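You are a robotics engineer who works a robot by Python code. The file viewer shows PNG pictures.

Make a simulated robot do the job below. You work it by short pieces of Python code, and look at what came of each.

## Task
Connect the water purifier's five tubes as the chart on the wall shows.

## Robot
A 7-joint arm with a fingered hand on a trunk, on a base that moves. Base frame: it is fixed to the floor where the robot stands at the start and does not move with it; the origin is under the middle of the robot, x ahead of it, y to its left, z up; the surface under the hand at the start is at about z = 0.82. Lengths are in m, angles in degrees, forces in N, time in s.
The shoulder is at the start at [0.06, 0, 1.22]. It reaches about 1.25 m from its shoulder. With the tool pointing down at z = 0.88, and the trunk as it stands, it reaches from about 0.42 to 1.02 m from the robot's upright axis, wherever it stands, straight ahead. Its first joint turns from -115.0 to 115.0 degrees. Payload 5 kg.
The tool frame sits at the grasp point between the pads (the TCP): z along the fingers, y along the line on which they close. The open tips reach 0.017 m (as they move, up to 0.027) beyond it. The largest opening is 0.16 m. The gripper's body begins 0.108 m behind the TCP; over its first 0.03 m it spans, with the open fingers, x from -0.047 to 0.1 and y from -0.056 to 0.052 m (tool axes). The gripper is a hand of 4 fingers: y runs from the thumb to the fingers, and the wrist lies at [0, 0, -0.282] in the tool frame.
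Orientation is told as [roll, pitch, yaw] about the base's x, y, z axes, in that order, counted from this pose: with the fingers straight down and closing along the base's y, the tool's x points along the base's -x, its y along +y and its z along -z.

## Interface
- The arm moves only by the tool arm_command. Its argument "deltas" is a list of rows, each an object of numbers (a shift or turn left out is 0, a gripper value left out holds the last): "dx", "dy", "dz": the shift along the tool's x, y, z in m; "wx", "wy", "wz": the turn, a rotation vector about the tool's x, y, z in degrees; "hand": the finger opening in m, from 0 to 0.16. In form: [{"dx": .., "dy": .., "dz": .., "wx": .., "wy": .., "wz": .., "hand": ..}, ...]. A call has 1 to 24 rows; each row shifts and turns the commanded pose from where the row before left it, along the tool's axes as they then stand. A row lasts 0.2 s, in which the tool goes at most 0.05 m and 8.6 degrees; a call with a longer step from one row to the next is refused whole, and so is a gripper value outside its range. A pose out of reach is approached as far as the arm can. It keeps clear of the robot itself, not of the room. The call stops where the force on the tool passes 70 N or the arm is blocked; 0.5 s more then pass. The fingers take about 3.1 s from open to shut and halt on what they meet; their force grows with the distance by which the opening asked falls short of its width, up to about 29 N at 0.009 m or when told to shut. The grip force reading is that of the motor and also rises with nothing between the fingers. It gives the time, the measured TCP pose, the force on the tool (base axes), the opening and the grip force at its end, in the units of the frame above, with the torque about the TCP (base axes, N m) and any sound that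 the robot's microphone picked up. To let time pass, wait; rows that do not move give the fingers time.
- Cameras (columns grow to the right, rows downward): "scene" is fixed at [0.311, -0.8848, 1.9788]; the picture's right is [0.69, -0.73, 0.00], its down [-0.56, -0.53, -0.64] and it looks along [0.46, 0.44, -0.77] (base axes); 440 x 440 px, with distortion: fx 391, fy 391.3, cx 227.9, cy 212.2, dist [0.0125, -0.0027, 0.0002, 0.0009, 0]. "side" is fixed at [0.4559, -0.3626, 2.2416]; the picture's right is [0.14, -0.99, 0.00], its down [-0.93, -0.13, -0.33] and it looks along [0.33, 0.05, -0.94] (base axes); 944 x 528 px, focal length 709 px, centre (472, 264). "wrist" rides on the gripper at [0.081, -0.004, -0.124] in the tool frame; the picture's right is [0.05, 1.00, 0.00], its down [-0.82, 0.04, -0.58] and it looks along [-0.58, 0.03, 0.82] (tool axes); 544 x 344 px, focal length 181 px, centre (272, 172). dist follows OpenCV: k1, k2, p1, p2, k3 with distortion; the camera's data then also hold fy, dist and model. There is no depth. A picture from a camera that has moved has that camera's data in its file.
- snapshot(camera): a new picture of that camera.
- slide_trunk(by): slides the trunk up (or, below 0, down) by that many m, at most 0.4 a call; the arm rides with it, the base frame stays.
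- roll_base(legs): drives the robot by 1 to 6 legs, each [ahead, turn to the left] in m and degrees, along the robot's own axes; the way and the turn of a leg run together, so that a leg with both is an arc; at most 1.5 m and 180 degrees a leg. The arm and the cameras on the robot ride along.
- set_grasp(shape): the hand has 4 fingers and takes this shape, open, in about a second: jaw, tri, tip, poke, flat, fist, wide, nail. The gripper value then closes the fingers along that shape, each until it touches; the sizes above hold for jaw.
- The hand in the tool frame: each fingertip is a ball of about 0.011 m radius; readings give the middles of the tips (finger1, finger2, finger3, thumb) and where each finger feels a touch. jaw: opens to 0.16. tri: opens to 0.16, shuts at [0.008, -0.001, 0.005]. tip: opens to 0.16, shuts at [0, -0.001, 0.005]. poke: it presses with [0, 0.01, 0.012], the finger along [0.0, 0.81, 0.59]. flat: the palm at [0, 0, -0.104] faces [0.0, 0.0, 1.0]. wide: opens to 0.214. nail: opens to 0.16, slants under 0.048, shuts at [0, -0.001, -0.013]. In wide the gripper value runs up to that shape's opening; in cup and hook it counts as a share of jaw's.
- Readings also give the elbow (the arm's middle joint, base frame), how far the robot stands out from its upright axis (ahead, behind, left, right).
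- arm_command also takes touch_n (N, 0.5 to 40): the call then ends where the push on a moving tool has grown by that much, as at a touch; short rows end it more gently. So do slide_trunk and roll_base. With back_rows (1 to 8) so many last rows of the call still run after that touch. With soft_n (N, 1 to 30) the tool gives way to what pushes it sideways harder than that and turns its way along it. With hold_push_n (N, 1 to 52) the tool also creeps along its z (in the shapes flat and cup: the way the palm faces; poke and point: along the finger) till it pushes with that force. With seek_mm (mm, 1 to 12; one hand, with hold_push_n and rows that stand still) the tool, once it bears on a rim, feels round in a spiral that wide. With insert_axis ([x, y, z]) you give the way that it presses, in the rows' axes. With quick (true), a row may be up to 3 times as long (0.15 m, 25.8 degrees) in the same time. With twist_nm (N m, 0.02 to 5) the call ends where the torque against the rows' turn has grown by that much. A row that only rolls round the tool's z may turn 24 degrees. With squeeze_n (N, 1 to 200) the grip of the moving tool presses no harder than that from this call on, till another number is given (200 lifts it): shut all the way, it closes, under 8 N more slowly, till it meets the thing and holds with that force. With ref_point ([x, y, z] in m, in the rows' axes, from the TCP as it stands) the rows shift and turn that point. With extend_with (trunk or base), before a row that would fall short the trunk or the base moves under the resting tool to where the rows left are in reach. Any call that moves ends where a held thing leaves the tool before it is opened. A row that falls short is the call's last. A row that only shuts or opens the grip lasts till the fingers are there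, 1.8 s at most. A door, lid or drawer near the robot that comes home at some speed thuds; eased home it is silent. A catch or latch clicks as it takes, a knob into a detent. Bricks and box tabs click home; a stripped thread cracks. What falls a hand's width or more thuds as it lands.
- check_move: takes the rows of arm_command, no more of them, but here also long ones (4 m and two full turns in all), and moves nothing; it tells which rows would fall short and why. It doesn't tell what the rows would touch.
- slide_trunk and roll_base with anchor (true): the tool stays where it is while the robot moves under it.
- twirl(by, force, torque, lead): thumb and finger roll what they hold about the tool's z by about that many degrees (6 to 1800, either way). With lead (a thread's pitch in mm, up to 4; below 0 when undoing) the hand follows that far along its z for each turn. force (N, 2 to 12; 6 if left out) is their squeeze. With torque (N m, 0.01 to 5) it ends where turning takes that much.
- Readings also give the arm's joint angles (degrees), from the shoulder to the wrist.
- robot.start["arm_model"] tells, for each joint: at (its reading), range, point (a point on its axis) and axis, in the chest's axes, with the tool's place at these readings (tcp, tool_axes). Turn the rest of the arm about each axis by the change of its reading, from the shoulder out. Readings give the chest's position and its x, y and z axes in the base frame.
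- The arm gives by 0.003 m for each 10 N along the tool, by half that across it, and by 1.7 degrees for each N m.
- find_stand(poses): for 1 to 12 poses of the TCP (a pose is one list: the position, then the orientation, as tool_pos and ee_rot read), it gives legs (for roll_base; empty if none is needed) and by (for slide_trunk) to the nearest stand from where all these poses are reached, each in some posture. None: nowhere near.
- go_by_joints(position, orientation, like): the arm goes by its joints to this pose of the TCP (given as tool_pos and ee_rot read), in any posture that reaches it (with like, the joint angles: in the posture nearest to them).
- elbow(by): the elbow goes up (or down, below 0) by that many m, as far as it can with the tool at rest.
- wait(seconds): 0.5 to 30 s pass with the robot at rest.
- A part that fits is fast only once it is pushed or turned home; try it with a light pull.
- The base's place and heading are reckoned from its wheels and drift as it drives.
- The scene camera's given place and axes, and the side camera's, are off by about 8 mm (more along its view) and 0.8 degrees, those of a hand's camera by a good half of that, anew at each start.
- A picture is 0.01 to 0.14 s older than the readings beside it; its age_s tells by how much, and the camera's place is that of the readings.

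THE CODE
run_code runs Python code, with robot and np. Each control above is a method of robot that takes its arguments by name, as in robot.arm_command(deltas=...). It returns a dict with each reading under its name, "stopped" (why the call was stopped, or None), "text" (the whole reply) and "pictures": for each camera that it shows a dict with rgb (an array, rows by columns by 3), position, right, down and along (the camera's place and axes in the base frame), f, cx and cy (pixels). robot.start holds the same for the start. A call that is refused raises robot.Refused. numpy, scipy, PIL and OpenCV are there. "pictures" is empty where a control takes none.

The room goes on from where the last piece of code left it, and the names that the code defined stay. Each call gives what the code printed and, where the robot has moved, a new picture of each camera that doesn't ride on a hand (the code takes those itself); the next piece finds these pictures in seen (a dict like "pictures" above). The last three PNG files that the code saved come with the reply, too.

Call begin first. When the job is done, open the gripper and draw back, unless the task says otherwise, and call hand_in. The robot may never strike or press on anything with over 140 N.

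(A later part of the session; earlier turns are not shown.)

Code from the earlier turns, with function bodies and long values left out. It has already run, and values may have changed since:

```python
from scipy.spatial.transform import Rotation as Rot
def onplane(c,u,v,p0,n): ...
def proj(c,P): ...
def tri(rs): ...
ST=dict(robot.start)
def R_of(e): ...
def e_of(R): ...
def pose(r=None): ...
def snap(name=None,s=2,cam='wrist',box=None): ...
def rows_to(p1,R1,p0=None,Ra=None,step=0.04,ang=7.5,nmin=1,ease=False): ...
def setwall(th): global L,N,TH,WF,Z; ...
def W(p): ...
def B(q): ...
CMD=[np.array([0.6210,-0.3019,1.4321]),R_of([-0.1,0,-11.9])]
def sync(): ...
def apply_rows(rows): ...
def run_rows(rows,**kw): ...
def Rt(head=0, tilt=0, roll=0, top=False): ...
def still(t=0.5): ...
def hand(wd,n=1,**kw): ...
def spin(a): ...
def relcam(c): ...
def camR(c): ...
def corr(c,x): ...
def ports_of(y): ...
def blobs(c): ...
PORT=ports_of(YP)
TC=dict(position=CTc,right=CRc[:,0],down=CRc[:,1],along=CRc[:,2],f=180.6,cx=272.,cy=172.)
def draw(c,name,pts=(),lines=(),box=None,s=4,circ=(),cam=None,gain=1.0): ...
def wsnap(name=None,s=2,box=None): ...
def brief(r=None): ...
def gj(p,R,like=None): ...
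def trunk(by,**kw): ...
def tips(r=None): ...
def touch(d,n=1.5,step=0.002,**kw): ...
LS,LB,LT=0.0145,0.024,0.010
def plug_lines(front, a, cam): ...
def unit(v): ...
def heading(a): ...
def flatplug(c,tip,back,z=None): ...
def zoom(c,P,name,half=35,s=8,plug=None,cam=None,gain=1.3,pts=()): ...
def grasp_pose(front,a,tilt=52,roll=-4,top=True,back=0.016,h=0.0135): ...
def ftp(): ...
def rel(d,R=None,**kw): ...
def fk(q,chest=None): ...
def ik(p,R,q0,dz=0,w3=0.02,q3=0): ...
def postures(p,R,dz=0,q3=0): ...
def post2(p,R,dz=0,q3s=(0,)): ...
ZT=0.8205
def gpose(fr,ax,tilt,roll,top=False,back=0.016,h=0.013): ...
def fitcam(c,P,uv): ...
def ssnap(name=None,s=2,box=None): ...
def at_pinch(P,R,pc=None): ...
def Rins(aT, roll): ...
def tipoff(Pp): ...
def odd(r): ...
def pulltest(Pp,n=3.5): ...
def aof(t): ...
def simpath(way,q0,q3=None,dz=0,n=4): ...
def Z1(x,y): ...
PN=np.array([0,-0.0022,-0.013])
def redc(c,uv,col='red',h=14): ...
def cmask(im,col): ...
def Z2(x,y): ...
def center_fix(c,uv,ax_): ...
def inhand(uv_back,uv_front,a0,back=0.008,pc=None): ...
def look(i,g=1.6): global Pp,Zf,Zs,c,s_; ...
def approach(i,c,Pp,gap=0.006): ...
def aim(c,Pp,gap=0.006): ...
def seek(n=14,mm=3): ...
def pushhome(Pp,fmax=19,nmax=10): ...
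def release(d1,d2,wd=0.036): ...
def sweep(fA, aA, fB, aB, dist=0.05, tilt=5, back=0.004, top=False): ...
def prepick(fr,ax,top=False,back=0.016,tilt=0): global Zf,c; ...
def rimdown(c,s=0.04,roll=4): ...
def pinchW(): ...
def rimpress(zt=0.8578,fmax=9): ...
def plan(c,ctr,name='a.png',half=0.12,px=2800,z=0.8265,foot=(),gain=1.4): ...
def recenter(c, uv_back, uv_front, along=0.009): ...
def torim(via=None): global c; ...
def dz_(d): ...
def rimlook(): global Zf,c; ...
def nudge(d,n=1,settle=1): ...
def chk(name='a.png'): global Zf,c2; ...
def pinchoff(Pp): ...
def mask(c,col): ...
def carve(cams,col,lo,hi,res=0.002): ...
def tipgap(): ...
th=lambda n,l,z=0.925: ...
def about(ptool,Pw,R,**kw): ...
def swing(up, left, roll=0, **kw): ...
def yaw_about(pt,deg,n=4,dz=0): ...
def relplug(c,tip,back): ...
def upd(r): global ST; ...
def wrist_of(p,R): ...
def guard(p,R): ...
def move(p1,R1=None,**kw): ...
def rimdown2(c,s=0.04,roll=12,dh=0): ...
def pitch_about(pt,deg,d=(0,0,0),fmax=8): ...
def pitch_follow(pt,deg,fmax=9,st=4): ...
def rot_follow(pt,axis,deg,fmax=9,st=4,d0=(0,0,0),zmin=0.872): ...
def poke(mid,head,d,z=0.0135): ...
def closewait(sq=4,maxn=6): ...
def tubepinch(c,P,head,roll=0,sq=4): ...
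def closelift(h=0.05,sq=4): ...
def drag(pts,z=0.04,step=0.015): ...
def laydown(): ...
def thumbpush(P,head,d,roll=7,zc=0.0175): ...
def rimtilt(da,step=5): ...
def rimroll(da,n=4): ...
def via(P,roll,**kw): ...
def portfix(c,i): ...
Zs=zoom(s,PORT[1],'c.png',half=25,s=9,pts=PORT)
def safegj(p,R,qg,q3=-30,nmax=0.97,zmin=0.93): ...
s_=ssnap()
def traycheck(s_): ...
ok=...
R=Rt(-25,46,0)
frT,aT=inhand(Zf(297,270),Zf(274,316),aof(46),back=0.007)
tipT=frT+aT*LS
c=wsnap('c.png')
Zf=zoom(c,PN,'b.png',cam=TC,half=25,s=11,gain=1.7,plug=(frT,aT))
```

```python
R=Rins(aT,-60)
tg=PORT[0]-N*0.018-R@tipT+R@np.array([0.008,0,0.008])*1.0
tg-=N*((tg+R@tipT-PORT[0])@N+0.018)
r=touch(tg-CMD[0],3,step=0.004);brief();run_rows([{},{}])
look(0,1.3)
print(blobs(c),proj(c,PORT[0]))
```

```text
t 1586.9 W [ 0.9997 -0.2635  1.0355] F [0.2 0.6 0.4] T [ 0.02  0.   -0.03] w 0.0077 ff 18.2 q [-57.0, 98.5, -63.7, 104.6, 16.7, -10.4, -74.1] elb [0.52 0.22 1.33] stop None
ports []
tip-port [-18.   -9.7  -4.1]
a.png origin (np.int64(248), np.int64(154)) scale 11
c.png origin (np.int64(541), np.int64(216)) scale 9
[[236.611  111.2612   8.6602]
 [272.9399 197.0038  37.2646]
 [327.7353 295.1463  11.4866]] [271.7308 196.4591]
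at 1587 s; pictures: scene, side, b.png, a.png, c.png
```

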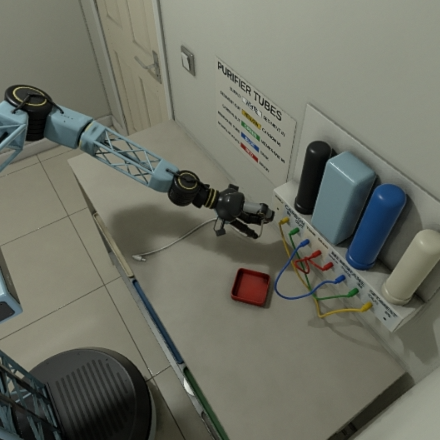

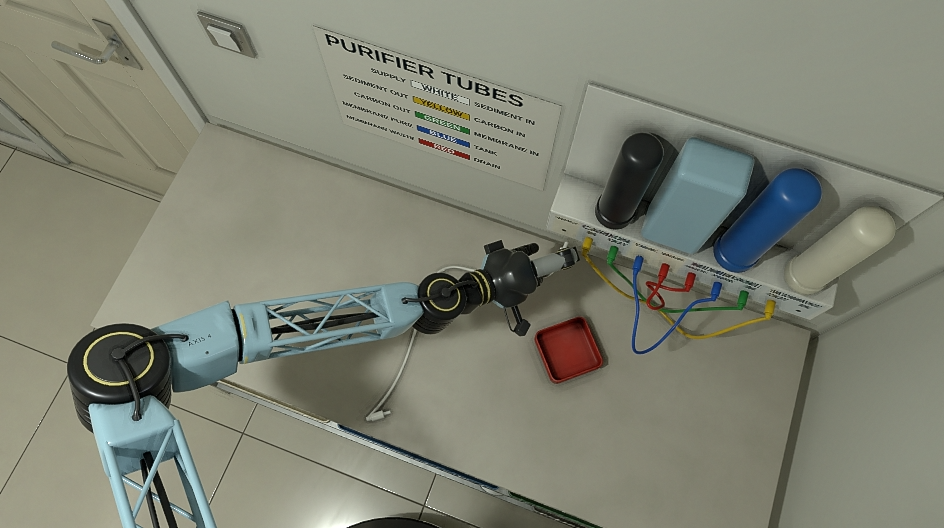

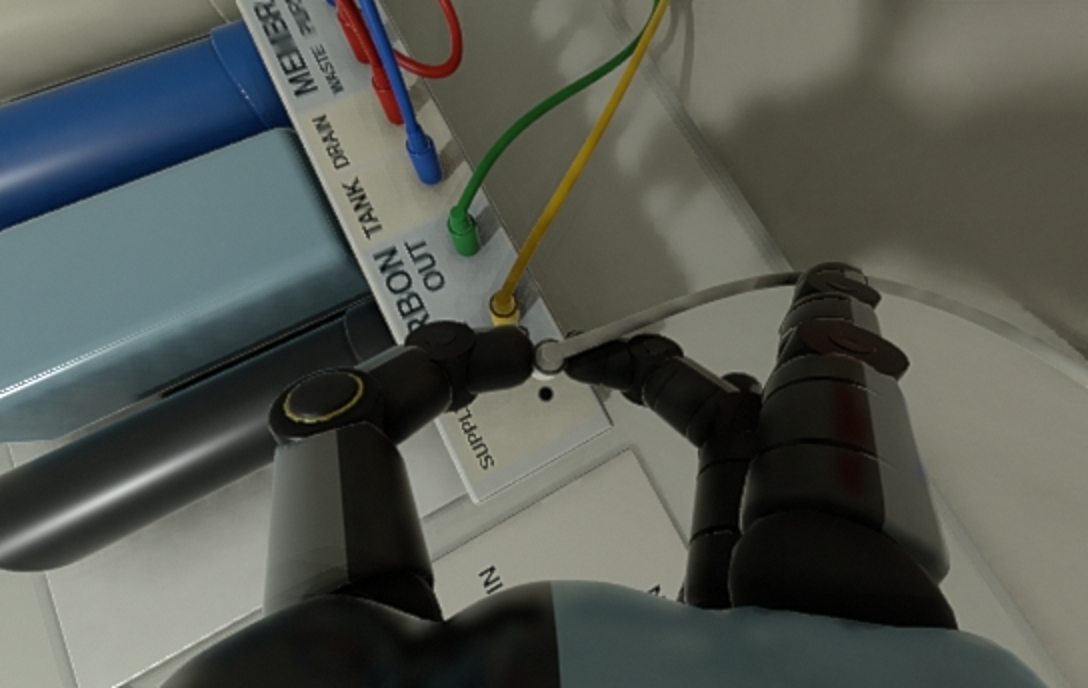

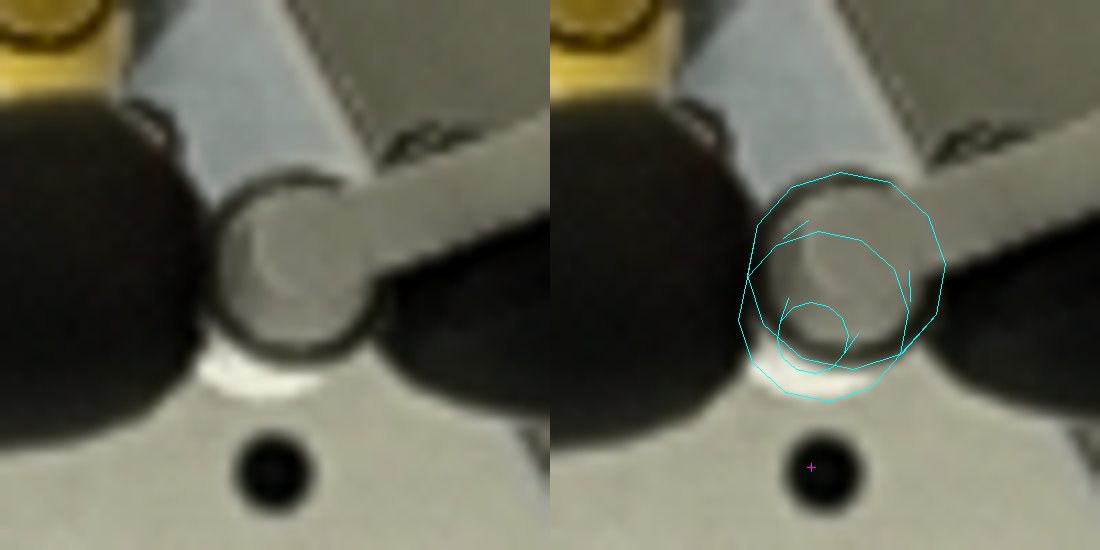

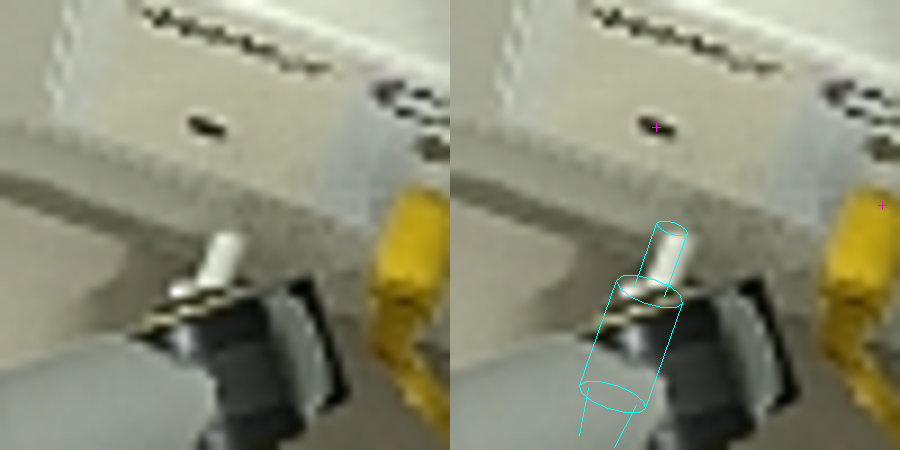

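```python
Pp=onplane(c,272.94,197.0,PORT[0],N);print(W(Pp-PORT[0])*1000);Pp0=Pp.copy()
aim(c,Pp,0.005);brief()
def look2(i,Pp,g=1.4):
    global c,Zf,Zs,s_
    c=wsnap('b.png');s_=ssnap();tp=c['tp']+c['tR']@tipT;print('tip-port',(W(tp-Pp)*1000).round(1))
    Zf=zoom(c,c['tp']+c['tR']@PN,'a.png',plug=(c['tp']+c['tR']@frT,c['tR']@aT),pts=[Pp],half=25,s=11,gain=g)
    Zs=zoom(s_,tp,'c.png',plug=(c['tp']+c['tR']@frT-(Pp-PORT[i]),c['tR']@aT),pts=PORT,half=25,s=9,gain=1.1)
look2(0,Pp)
```

```text
[ 0.      1.0907 -0.863 ]
before [-6.5 -0.5  0.1]
t 1588.5 W [ 1.0124 -0.2531  1.0386] F [-0.6 -0.6  0.1] T [-0.03 -0.01  0.02] w 0.0077 ff 17.9 q [-56.8, 97.8, -64.2, 102.4, 15.9, -7.5, -74.6] elb [0.52 0.22 1.34] stop None
tip-port [-6.2 -2.6  0.1]
a.png origin (np.int64(248), np.int64(154)) scale 11
c.png origin (np.int64(539), np.int64(209)) scale 9
at 1589 s; pictures: scene, side, b.png, a.png, c.png
```

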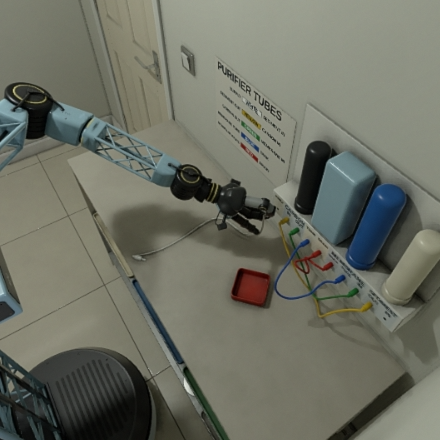

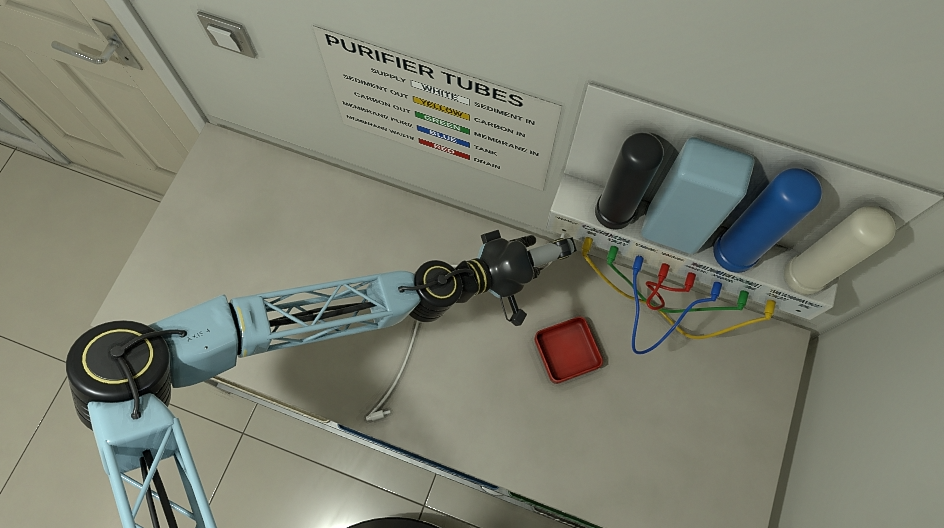

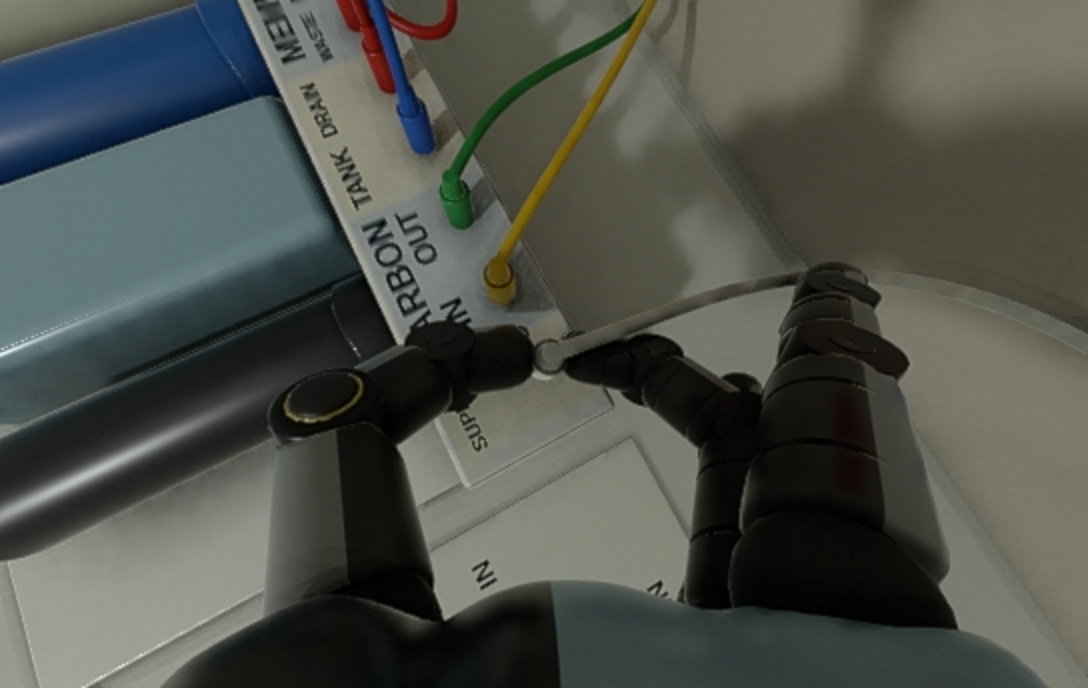

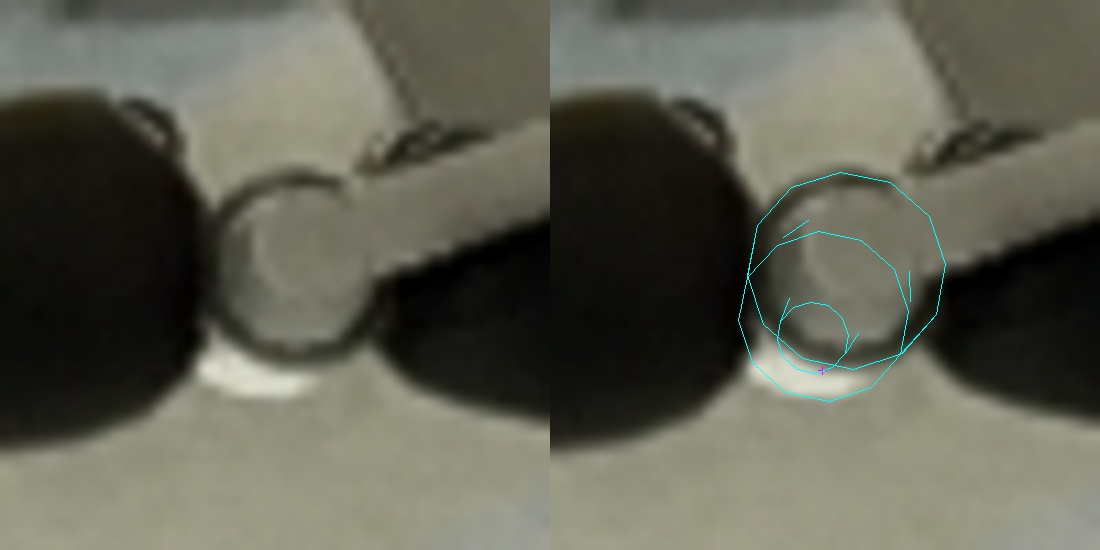

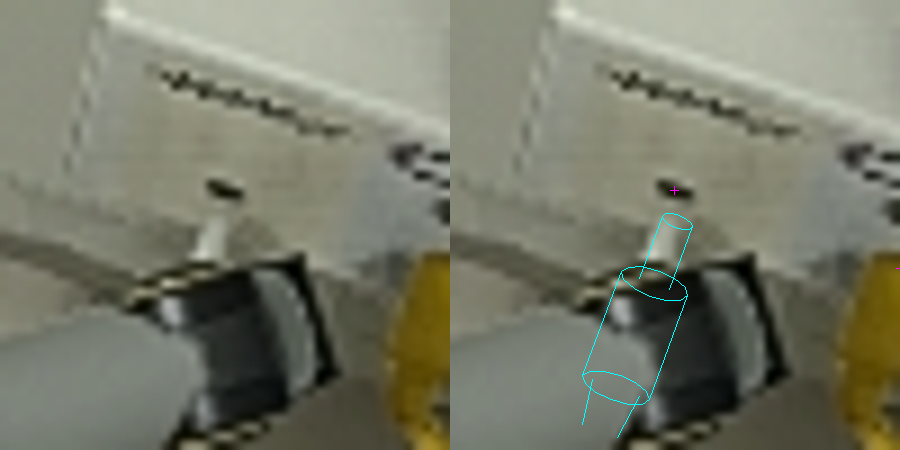

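```python
run_rows([{}],squeeze_n=14);nudge(B((0,0.0006,0.0)))
r=touch(N*0.013,3.5,step=0.001);brief();print(tipoff(Pp));ftp();run_rows([{}]);brief();look2(0,Pp)
```

```text
t 1593.2 W [ 1.0235 -0.2529  1.0378] F [ 0.1 -0.1 -0.2] T [-0.    0.01  0.  ] w 0.0074 ff 14.1 q [-56.0, 97.9, -64.6, 100.7, 15.6, -6.5, -74.5] elb [0.53 0.22 1.34] stop stopped in row 13: the force on the tool changed by as much as was asked; the commanded pose now lies on the row's line, as far along as the tool got
[ 4.6 -0.3 -0.7]
   w 0.0074 ff 14.1 [[0.0298, 0.1062, 0.0004], [0.0003, 0.0131, -0.0119], [-0.0302, 0.0949, 0.0054], [0.0003, -0.0195, -0.0144]] [None, [0.0002, 0.0061, -0.0122], None, [-0.0007, -0.0096, -0.0127]]
t 1593.4 W [ 1.0235 -0.2529  1.0378] F [-0.7  0.2 -0.6] T [-0.    0.02  0.04] w 0.0073 ff 13.3 q [-56.0, 97.9, -64.6, 100.7, 15.6, -6.5, -74.5] elb [0.53 0.22 1.34] stop None
tip-port [ 4.3  0.7 -0.4]
a.png origin (np.int64(248), np.int64(154)) scale 11
c.png origin (np.int64(539), np.int64(203)) scale 9
at 1593 s; pictures: scene, side, b.png, a.png, c.png
```

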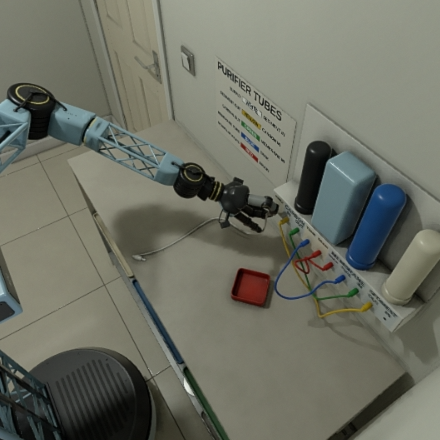

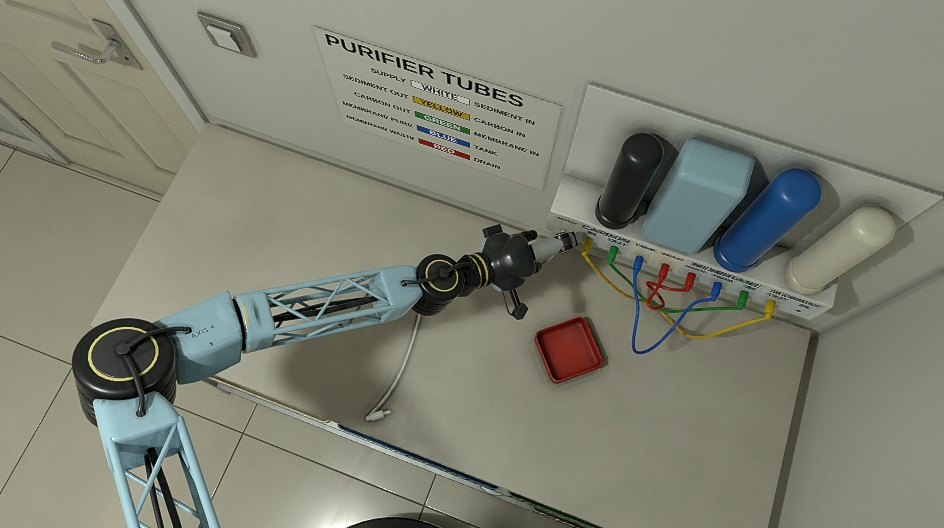

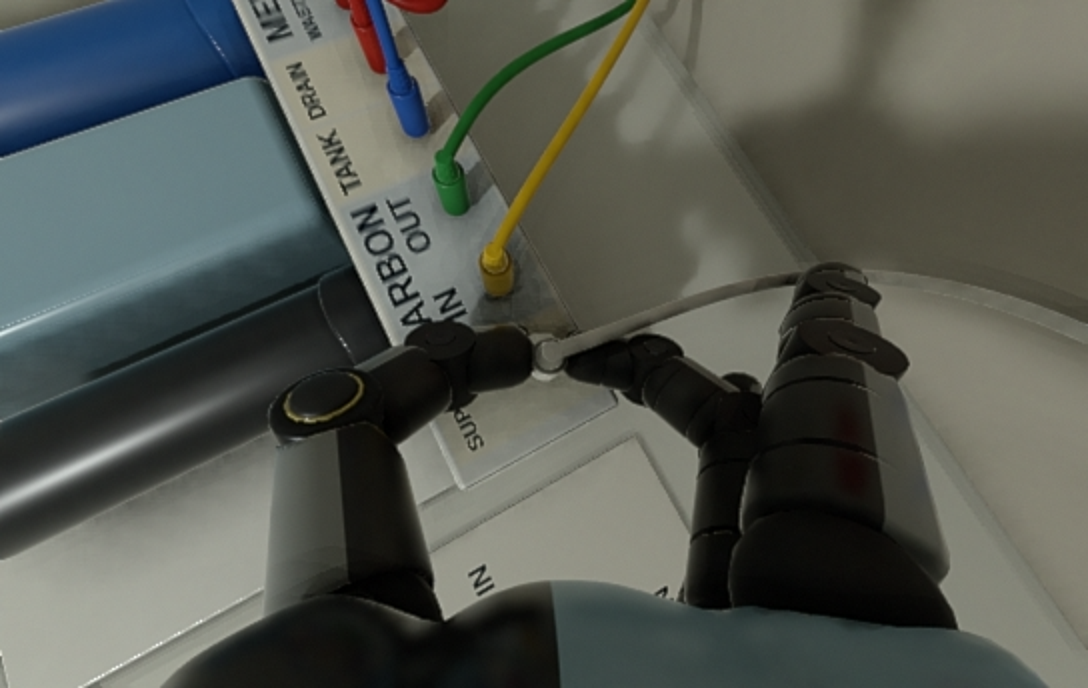

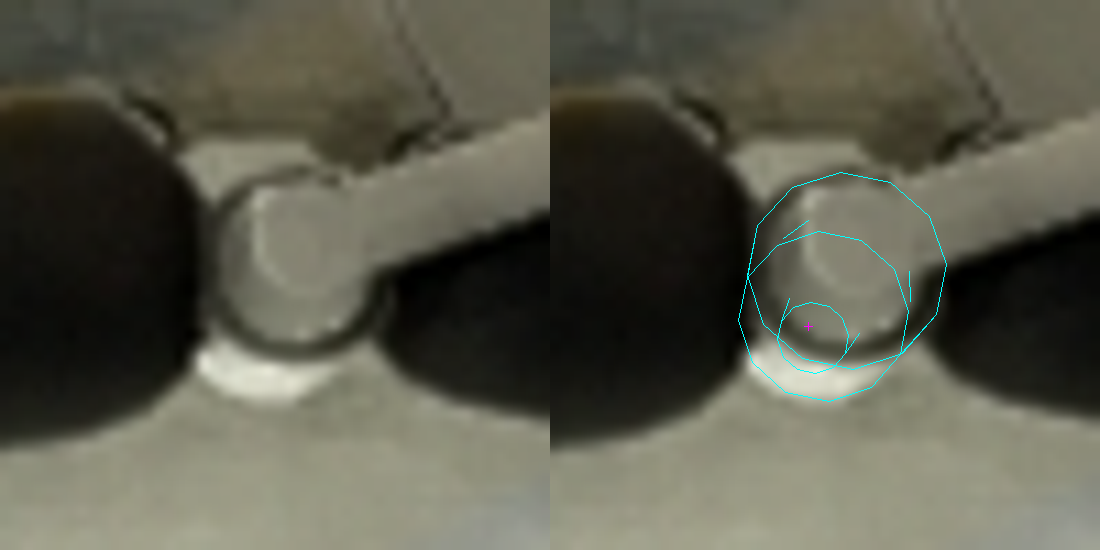

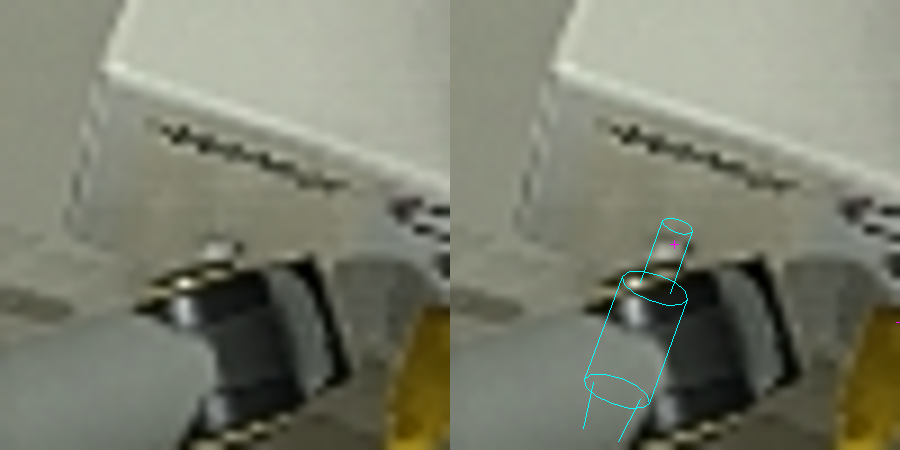

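```python
def feed(Pp,to=6.5,nmax=6):
    for k in range(nmax):
        r=nudge(N*0.0012);o=tipoff(Pp);print(W(r['wrist_force']).round(1),o)
        if W(r['wrist_force'])[0]<-7 or o[0]>to: break
    return o[0]>to-1
def swing(deg):
    global tipT,frT,aT
    p,R=pose();tipW=p+R@tipT;frW=p+R@frT;aW=R@aT
    nudge(-N*0.0006);run_rows([{},{}],squeeze_n=2.5)
    P=CMD[0]+CMD[1]@PN
    for k in range(2):
        R=CMD[1]@Rot.from_rotvec([0,-deg/2,0],degrees=True).as_matrix()
        run_rows(rows_to(P-R@PN,R,CMD[0],CMD[1],nmin=3)+[{}]);print(W(ST['wrist_force']).round(1),ST['gripper_width'])
    run_rows([{},{}],squeeze_n=14);still(0.5);ftp()
    p,R=pose();tipT=R.T@(tipW-p);frT=R.T@(frW-p);aT=R.T@aW
if feed(Pp):
    swing(7);print(tipoff(Pp))
    sn=pushhome(Pp,19);print(sn)
    if sn: pulltest(Pp)
look2(0,Pp)
```

```text
[-2.1 -0.  -0.1] [ 4.6 -0.5 -0.8]
[-4.8  0.7  0. ] [ 6.1  0.3 -0.2]
[-3.   0.4 -0.1] [6.9 0.2 0.1]
[-3.3 -0.3 -0.9] 0.009
[-1.2 -1.1 -0.7] 0.0091
   w 0.0077 ff 13.9 [[0.0303, 0.1066, -0.001], [0.0006, 0.0146, -0.0112], [-0.0295, 0.0983, 0.0038], [-0.0003, -0.0187, -0.0137]] [None, [0.0003, 0.0062, -0.0127], None, [0.0003, -0.0079, -0.0129]]
[6.9 0.2 0.1]
   push F [-2.9  0.  -1. ] [ 7.1  0.6 -0.1] w 0.0077 13.6 []
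   push F [-6.5 -1.6  0. ] [ 8.4 -1.2 -0. ] w 0.008 13.8 []
   push F [-9.  -1.  -0.6] [ 9.  -0.8 -0.7] w 0.0085 14.1 []
   push F [-11.4  -1.3  -1. ] [10.7 -1.   0.5] w 0.0087 13.7 []
   push F [-10.6  -0.6  -1.9] [13.  -1.1 -1.1] w 0.0091 13.9 []
   !! heard: snap
   push F [-10.3  -0.3  -2.2] [14.8 -1.9  0.1] w 0.0091 14.2 ['heard: snap']
   push F [-11.9   0.2  -1.9] [16.8 -1.1 -0.2] w 0.0089 14.2 []
   push F [-15.9   0.6  -1.1] [17.3 -1.3 -0. ] w 0.01 14.0 []
   w 0.01 ff 14.0 [[0.0303, 0.1066, -0.001], [0.0011, 0.0142, -0.0134], [-0.0295, 0.0983, 0.0038], [-0.0001, -0.0182, -0.0151]] [None, [0.0007, 0.0058, -0.0122], None, [0.0001, -0.0077, -0.0141]]
True
   pull F -6.3 [16.7 -1.  -0.2]
   pull F -2.0 [14.9 -0.  -0.1]
   pull F -0.4 [14.6  0.2 -0.3]
   pull F 2.5 [13.7 -0.1 -0.6]
   pull F 2.5 [13.6 -0.1 -0.6]
   pull F 3.6 [13.5 -0.2 -0.5]
tip-port [13.8 -0.1 -0.1]
a.png origin (np.int64(248), np.int64(154)) scale 11
c.png origin (np.int64(541), np.int64(199)) scale 9
at 1611 s; pictures: scene, side, b.png, a.png, c.png
```

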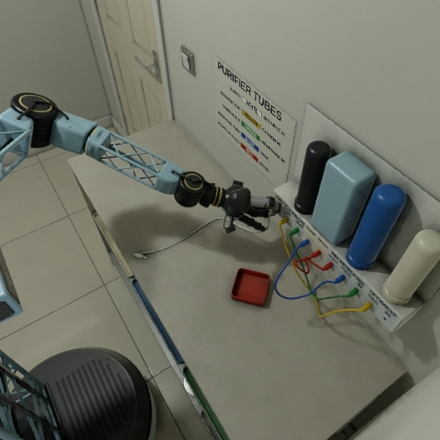

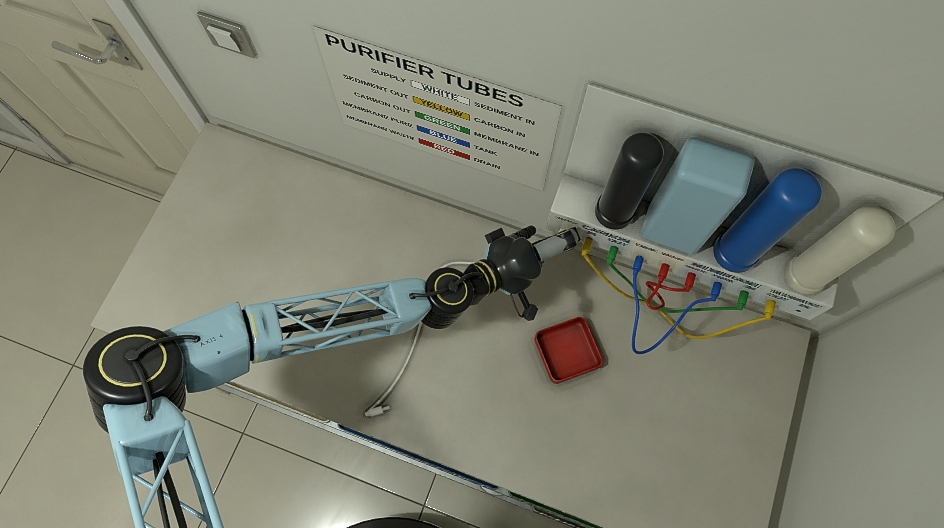

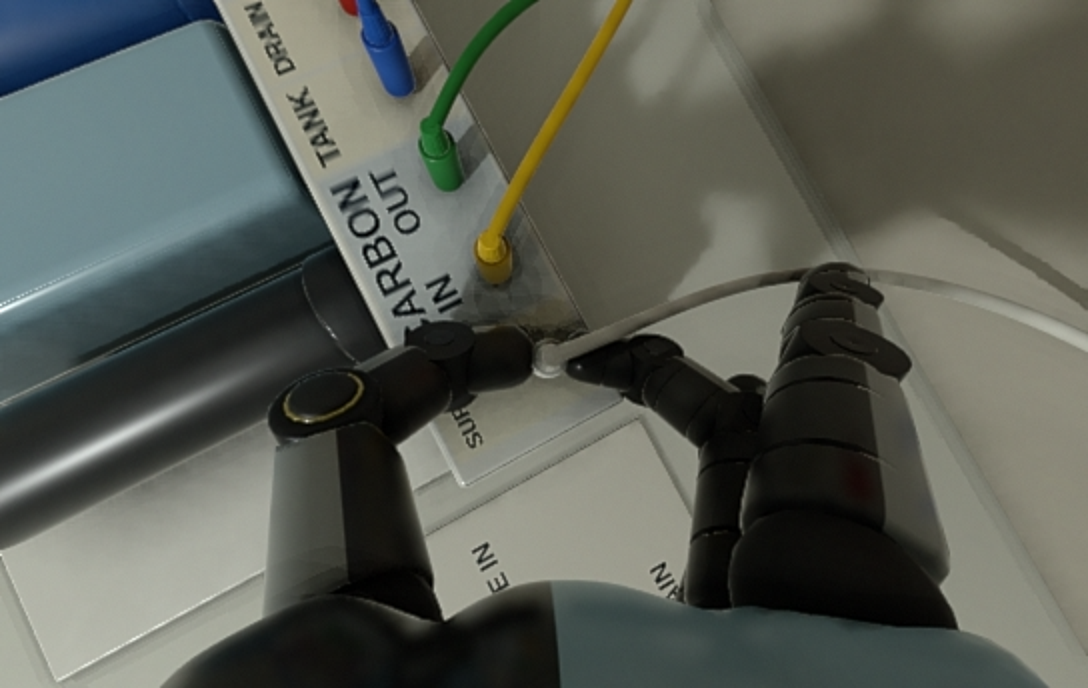

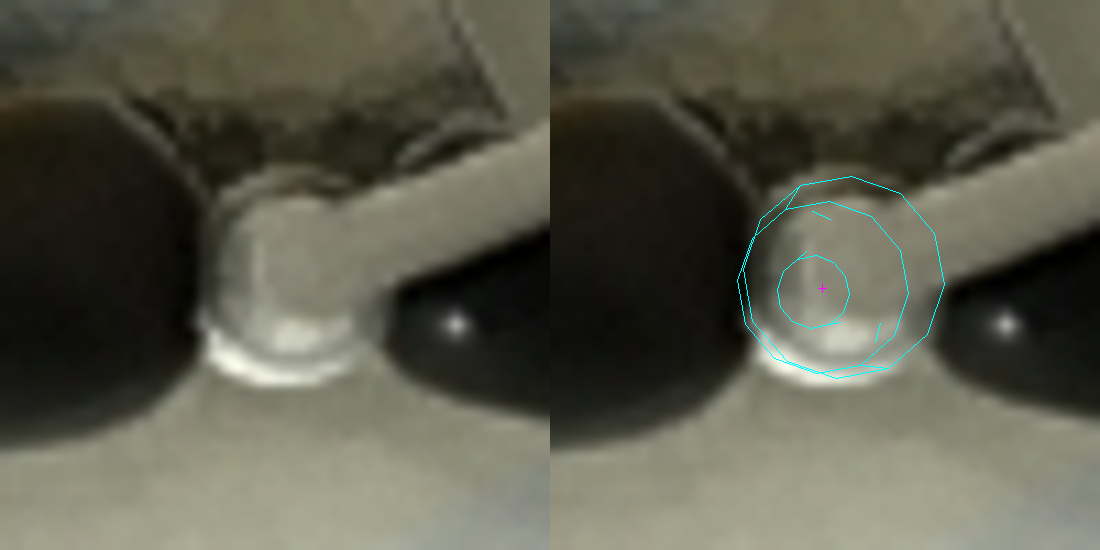

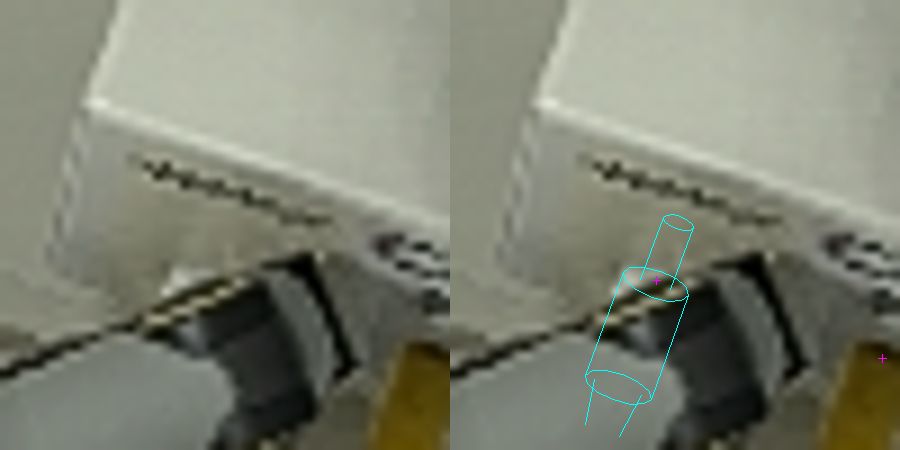

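```python
r=release(B((-0.012,0.045,0.025)),B((-0.06,0.06,0.06)));c=wsnap('b.png')
```

```text
w 0.0363 ff 0.1 [[0.03, 0.1202, -0.0105], [-0.0006, 0.0291, -0.0122], [-0.0306, 0.1255, -0.015], [0.0001, -0.031, -0.0136]] None
t 1615.6 W [ 1.0248 -0.2066  1.063 ] F [-0.5 -0.2  0.7] T [-0.02  0.02 -0.01] w 0.0363 ff 0.1 q [-60.7, 98.4, -65.9, 104.5, 16.1, -12.2, -72.7] elb [0.49 0.24 1.33] stop None
t 1620.4 W [ 0.964  -0.1482  1.1217] F [-0.1  0.4 -0.4] T [ 0.02 -0.02  0.04] w 0.0363 ff 0.1 q [-70.7, 91.8, -66.2, 114.3, 14.0, -10.3, -72.8] elb [0.42 0.29 1.39] stop None
at 1620 s; pictures: scene, side, b.png
```

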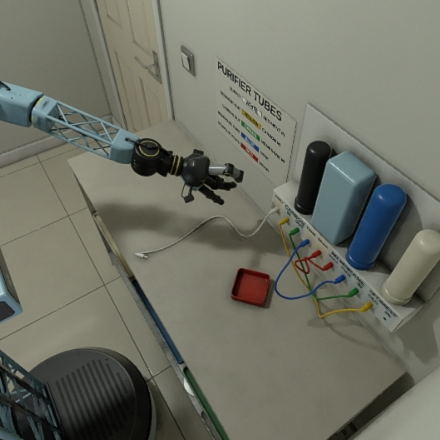

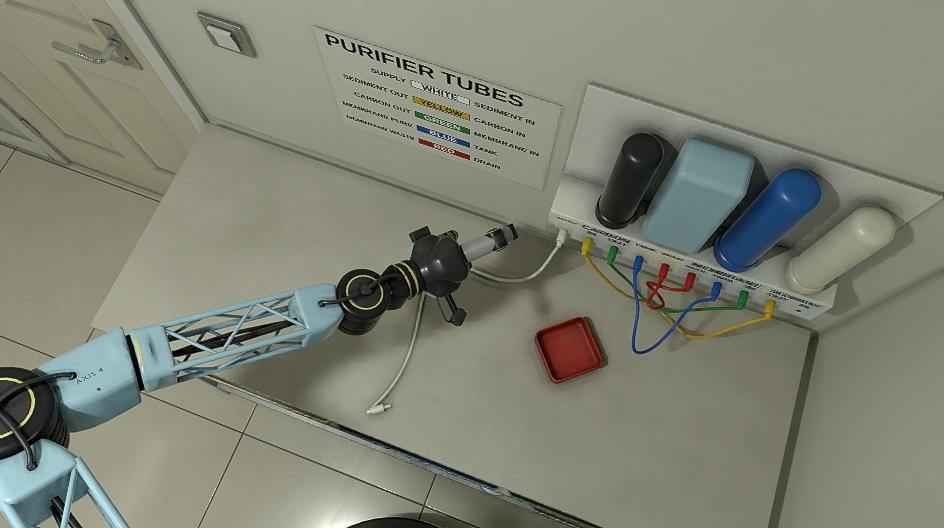

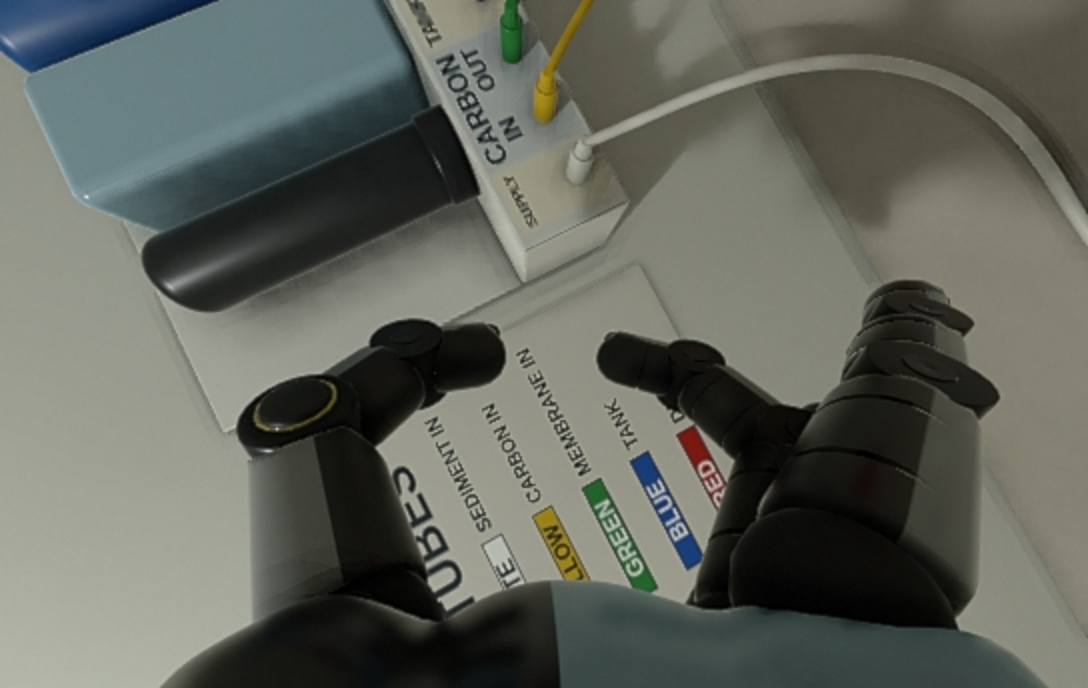

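```python
R=Rt(-30,25,-20);move(at_pinch(B((0.80,-0.08,1.08)),R),R,step=0.02,ang=6,quiet=True);brief()
hand(0.028,0)
R=Rt(-55,0,0);move(at_pinch(B((0.71,-0.06,0.98)),R),R,step=0.02,ang=6,quiet=True,settle=2);brief()
c=wsnap('c.png');pf=plan(c,(0.70,-0.03),'b.png',half=0.16,px=2800,gain=1.15)
s_=ssnap('a.png')
```

```text
t 1623.3 W [ 0.8031 -0.0859  1.0687] F [ 1.2 -0.2  0.2] T [ 0.   -0.02  0.  ] w 0.0363 ff 0.1 q [-61.2, 60.9, -47.8, 116.5, 26.9, 19.7, -59.4] elb [0.46 0.21 1.64] stop None
t 1627.5 W [ 0.7103 -0.0617  0.9678] F [ 0.2  0.  -0.4] T [-0.02 -0.    0.  ] w 0.0273 ff 0.1 q [-17.9, 53.2, -5.9, 122.6, 49.7, 6.4, -70.8] elb [ 0.62 -0.05  1.7 ] stop None
at 1628 s; pictures: scene, side, c.png, b.png, a.png
```

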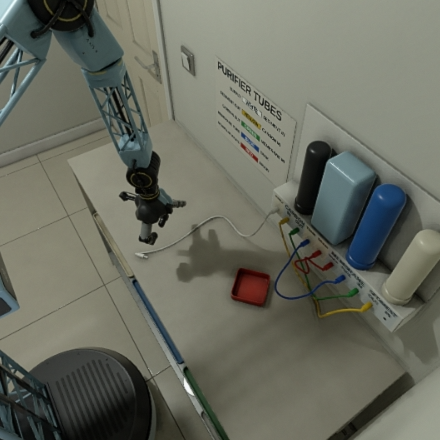

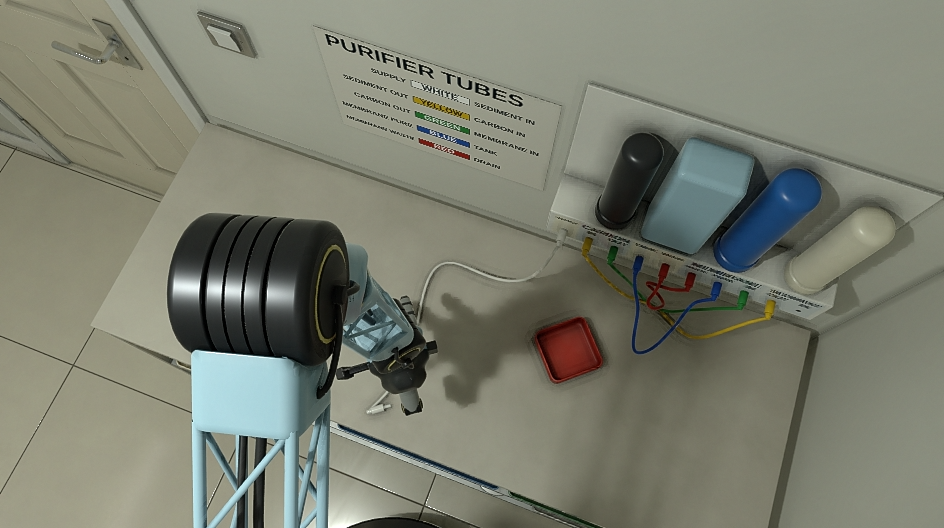

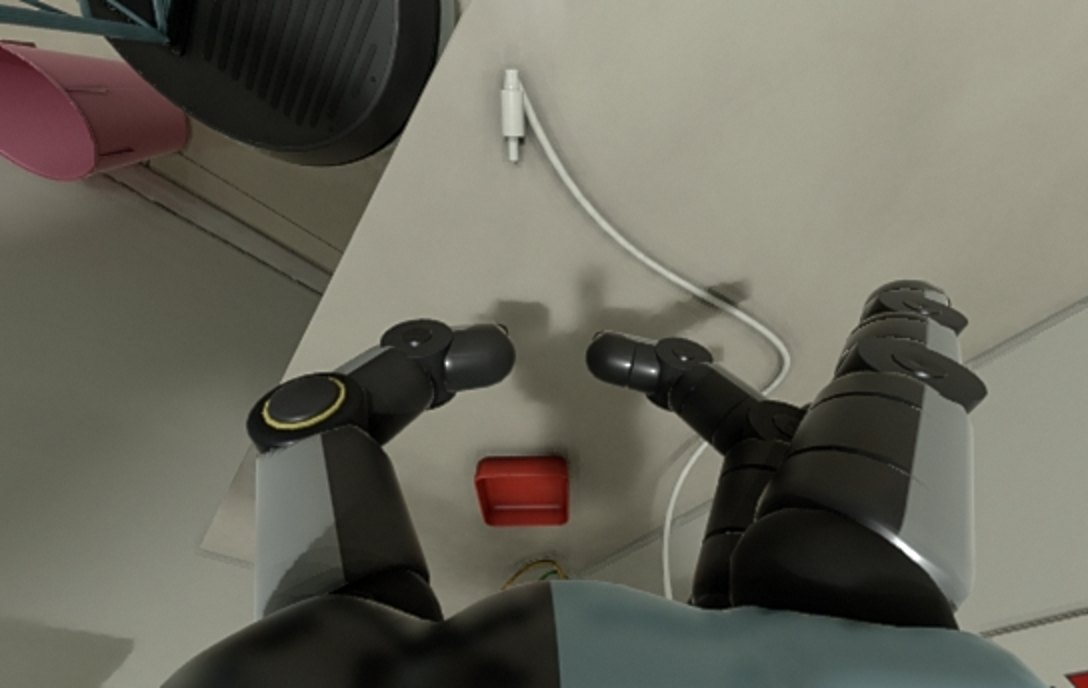

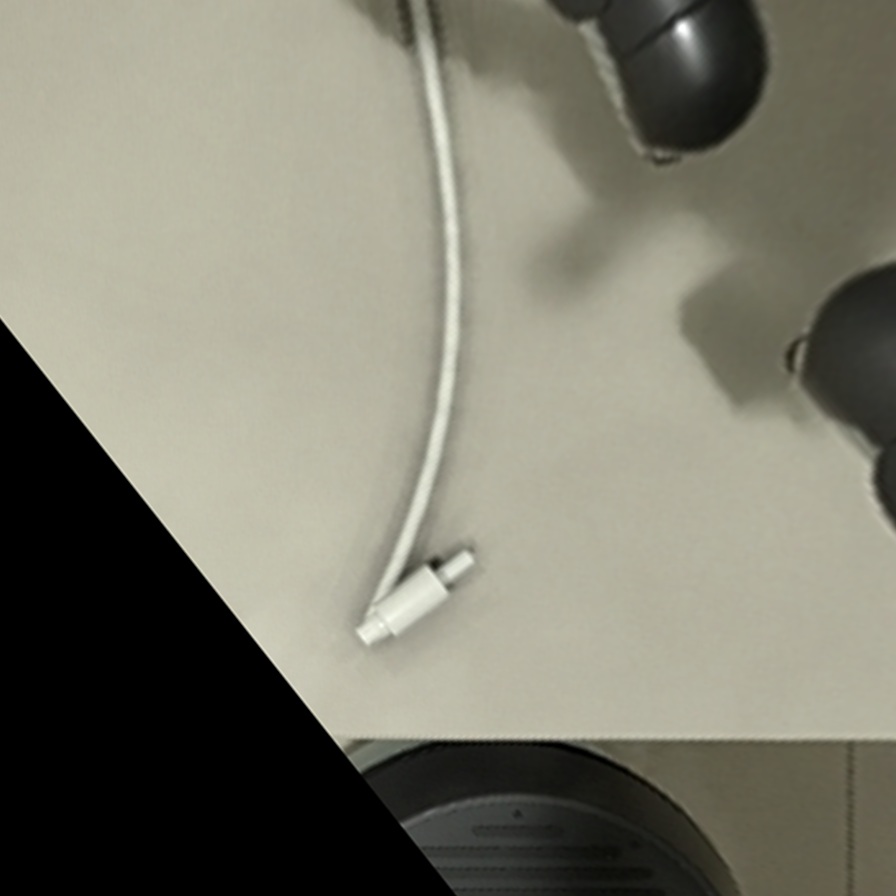

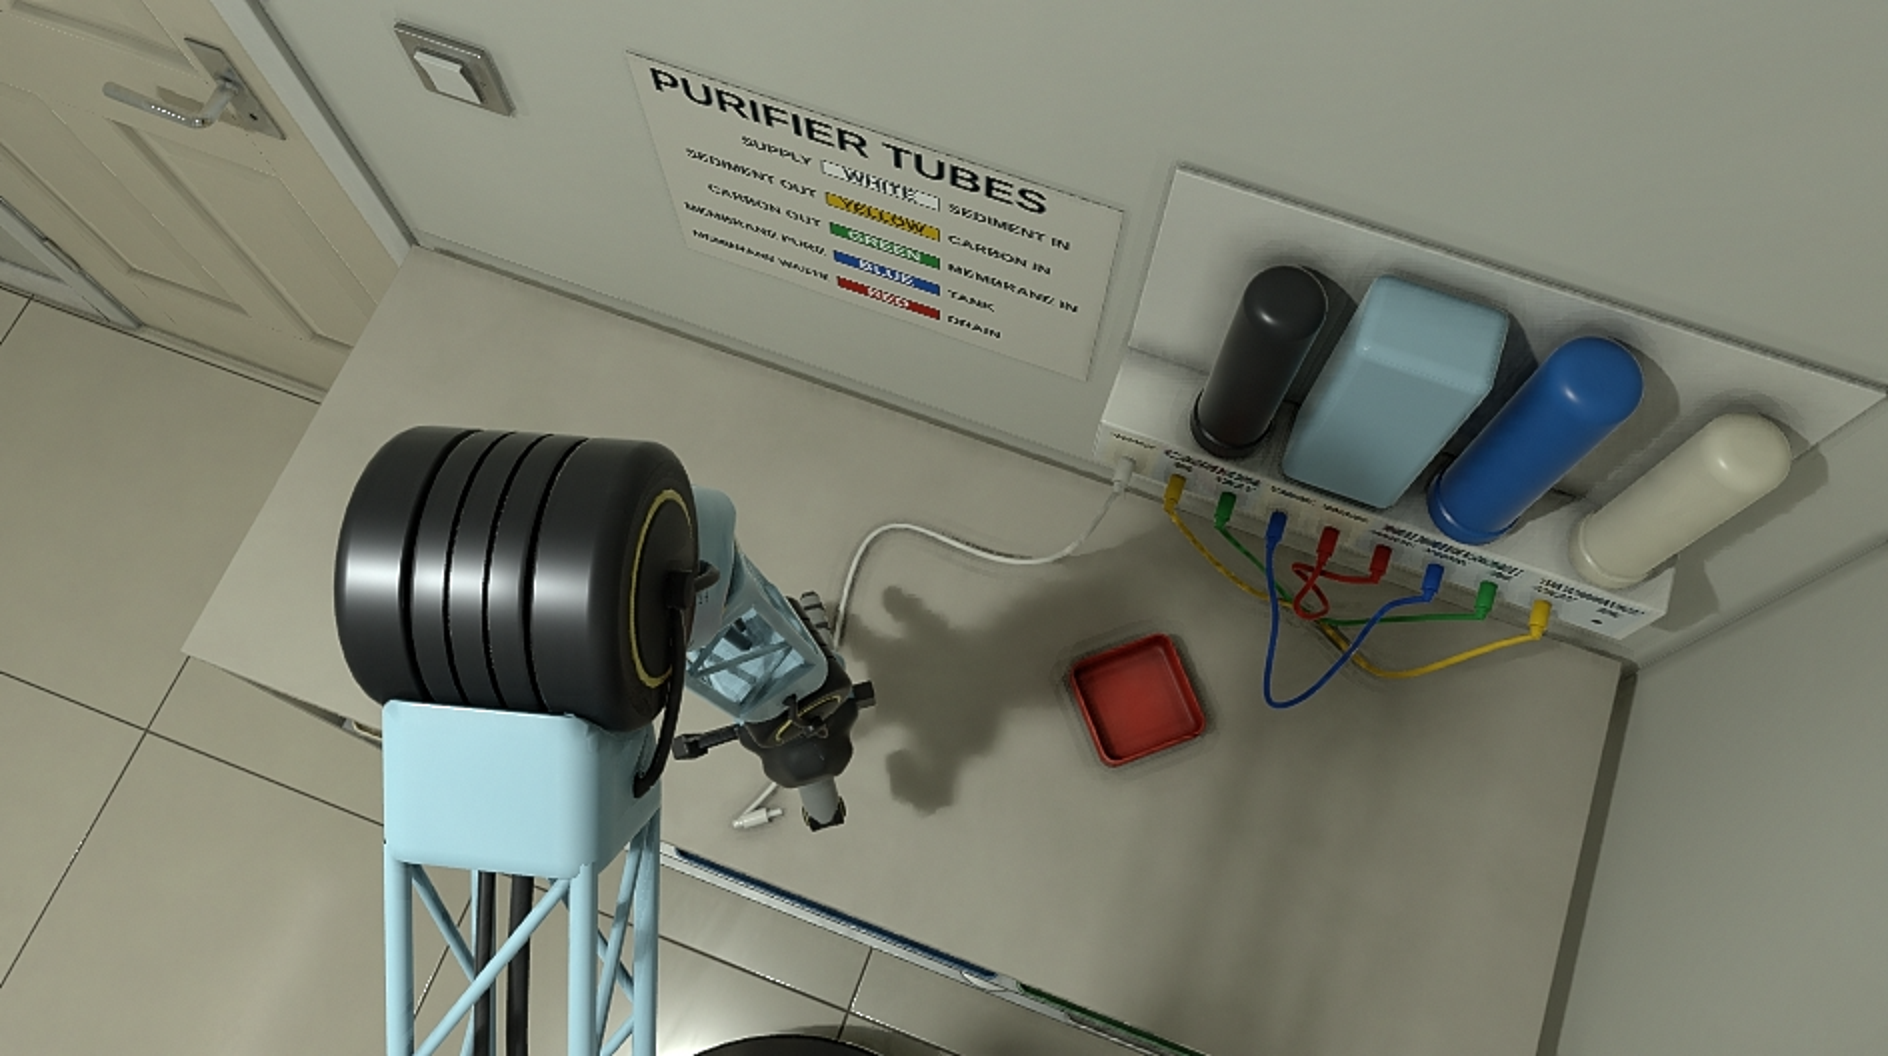

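```python
hand(0.02,0)
R=Rt(-12,0,0);move(at_pinch(B((0.715,-0.028,0.90)),R),R,step=0.015,ang=6,quiet=True,settle=2);brief()
c=wsnap('c.png');pf=plan(c,(0.69,-0.02),'b.png',half=0.08,px=5000,z=ZT+0.003,gain=1.15)
```

```text
t 1631.0 W [ 0.7149 -0.0266  0.8874] F [-0.9 -0.7 -0.4] T [-0.05 -0.03  0.  ] w 0.0195 ff 0.1 q [-16.8, 62.8, -0.6, 116.0, 28.3, 1.3, -90.2] elb [ 0.66 -0.04  1.63] stop None
at 1631 s; pictures: scene, side, c.png, b.png
```

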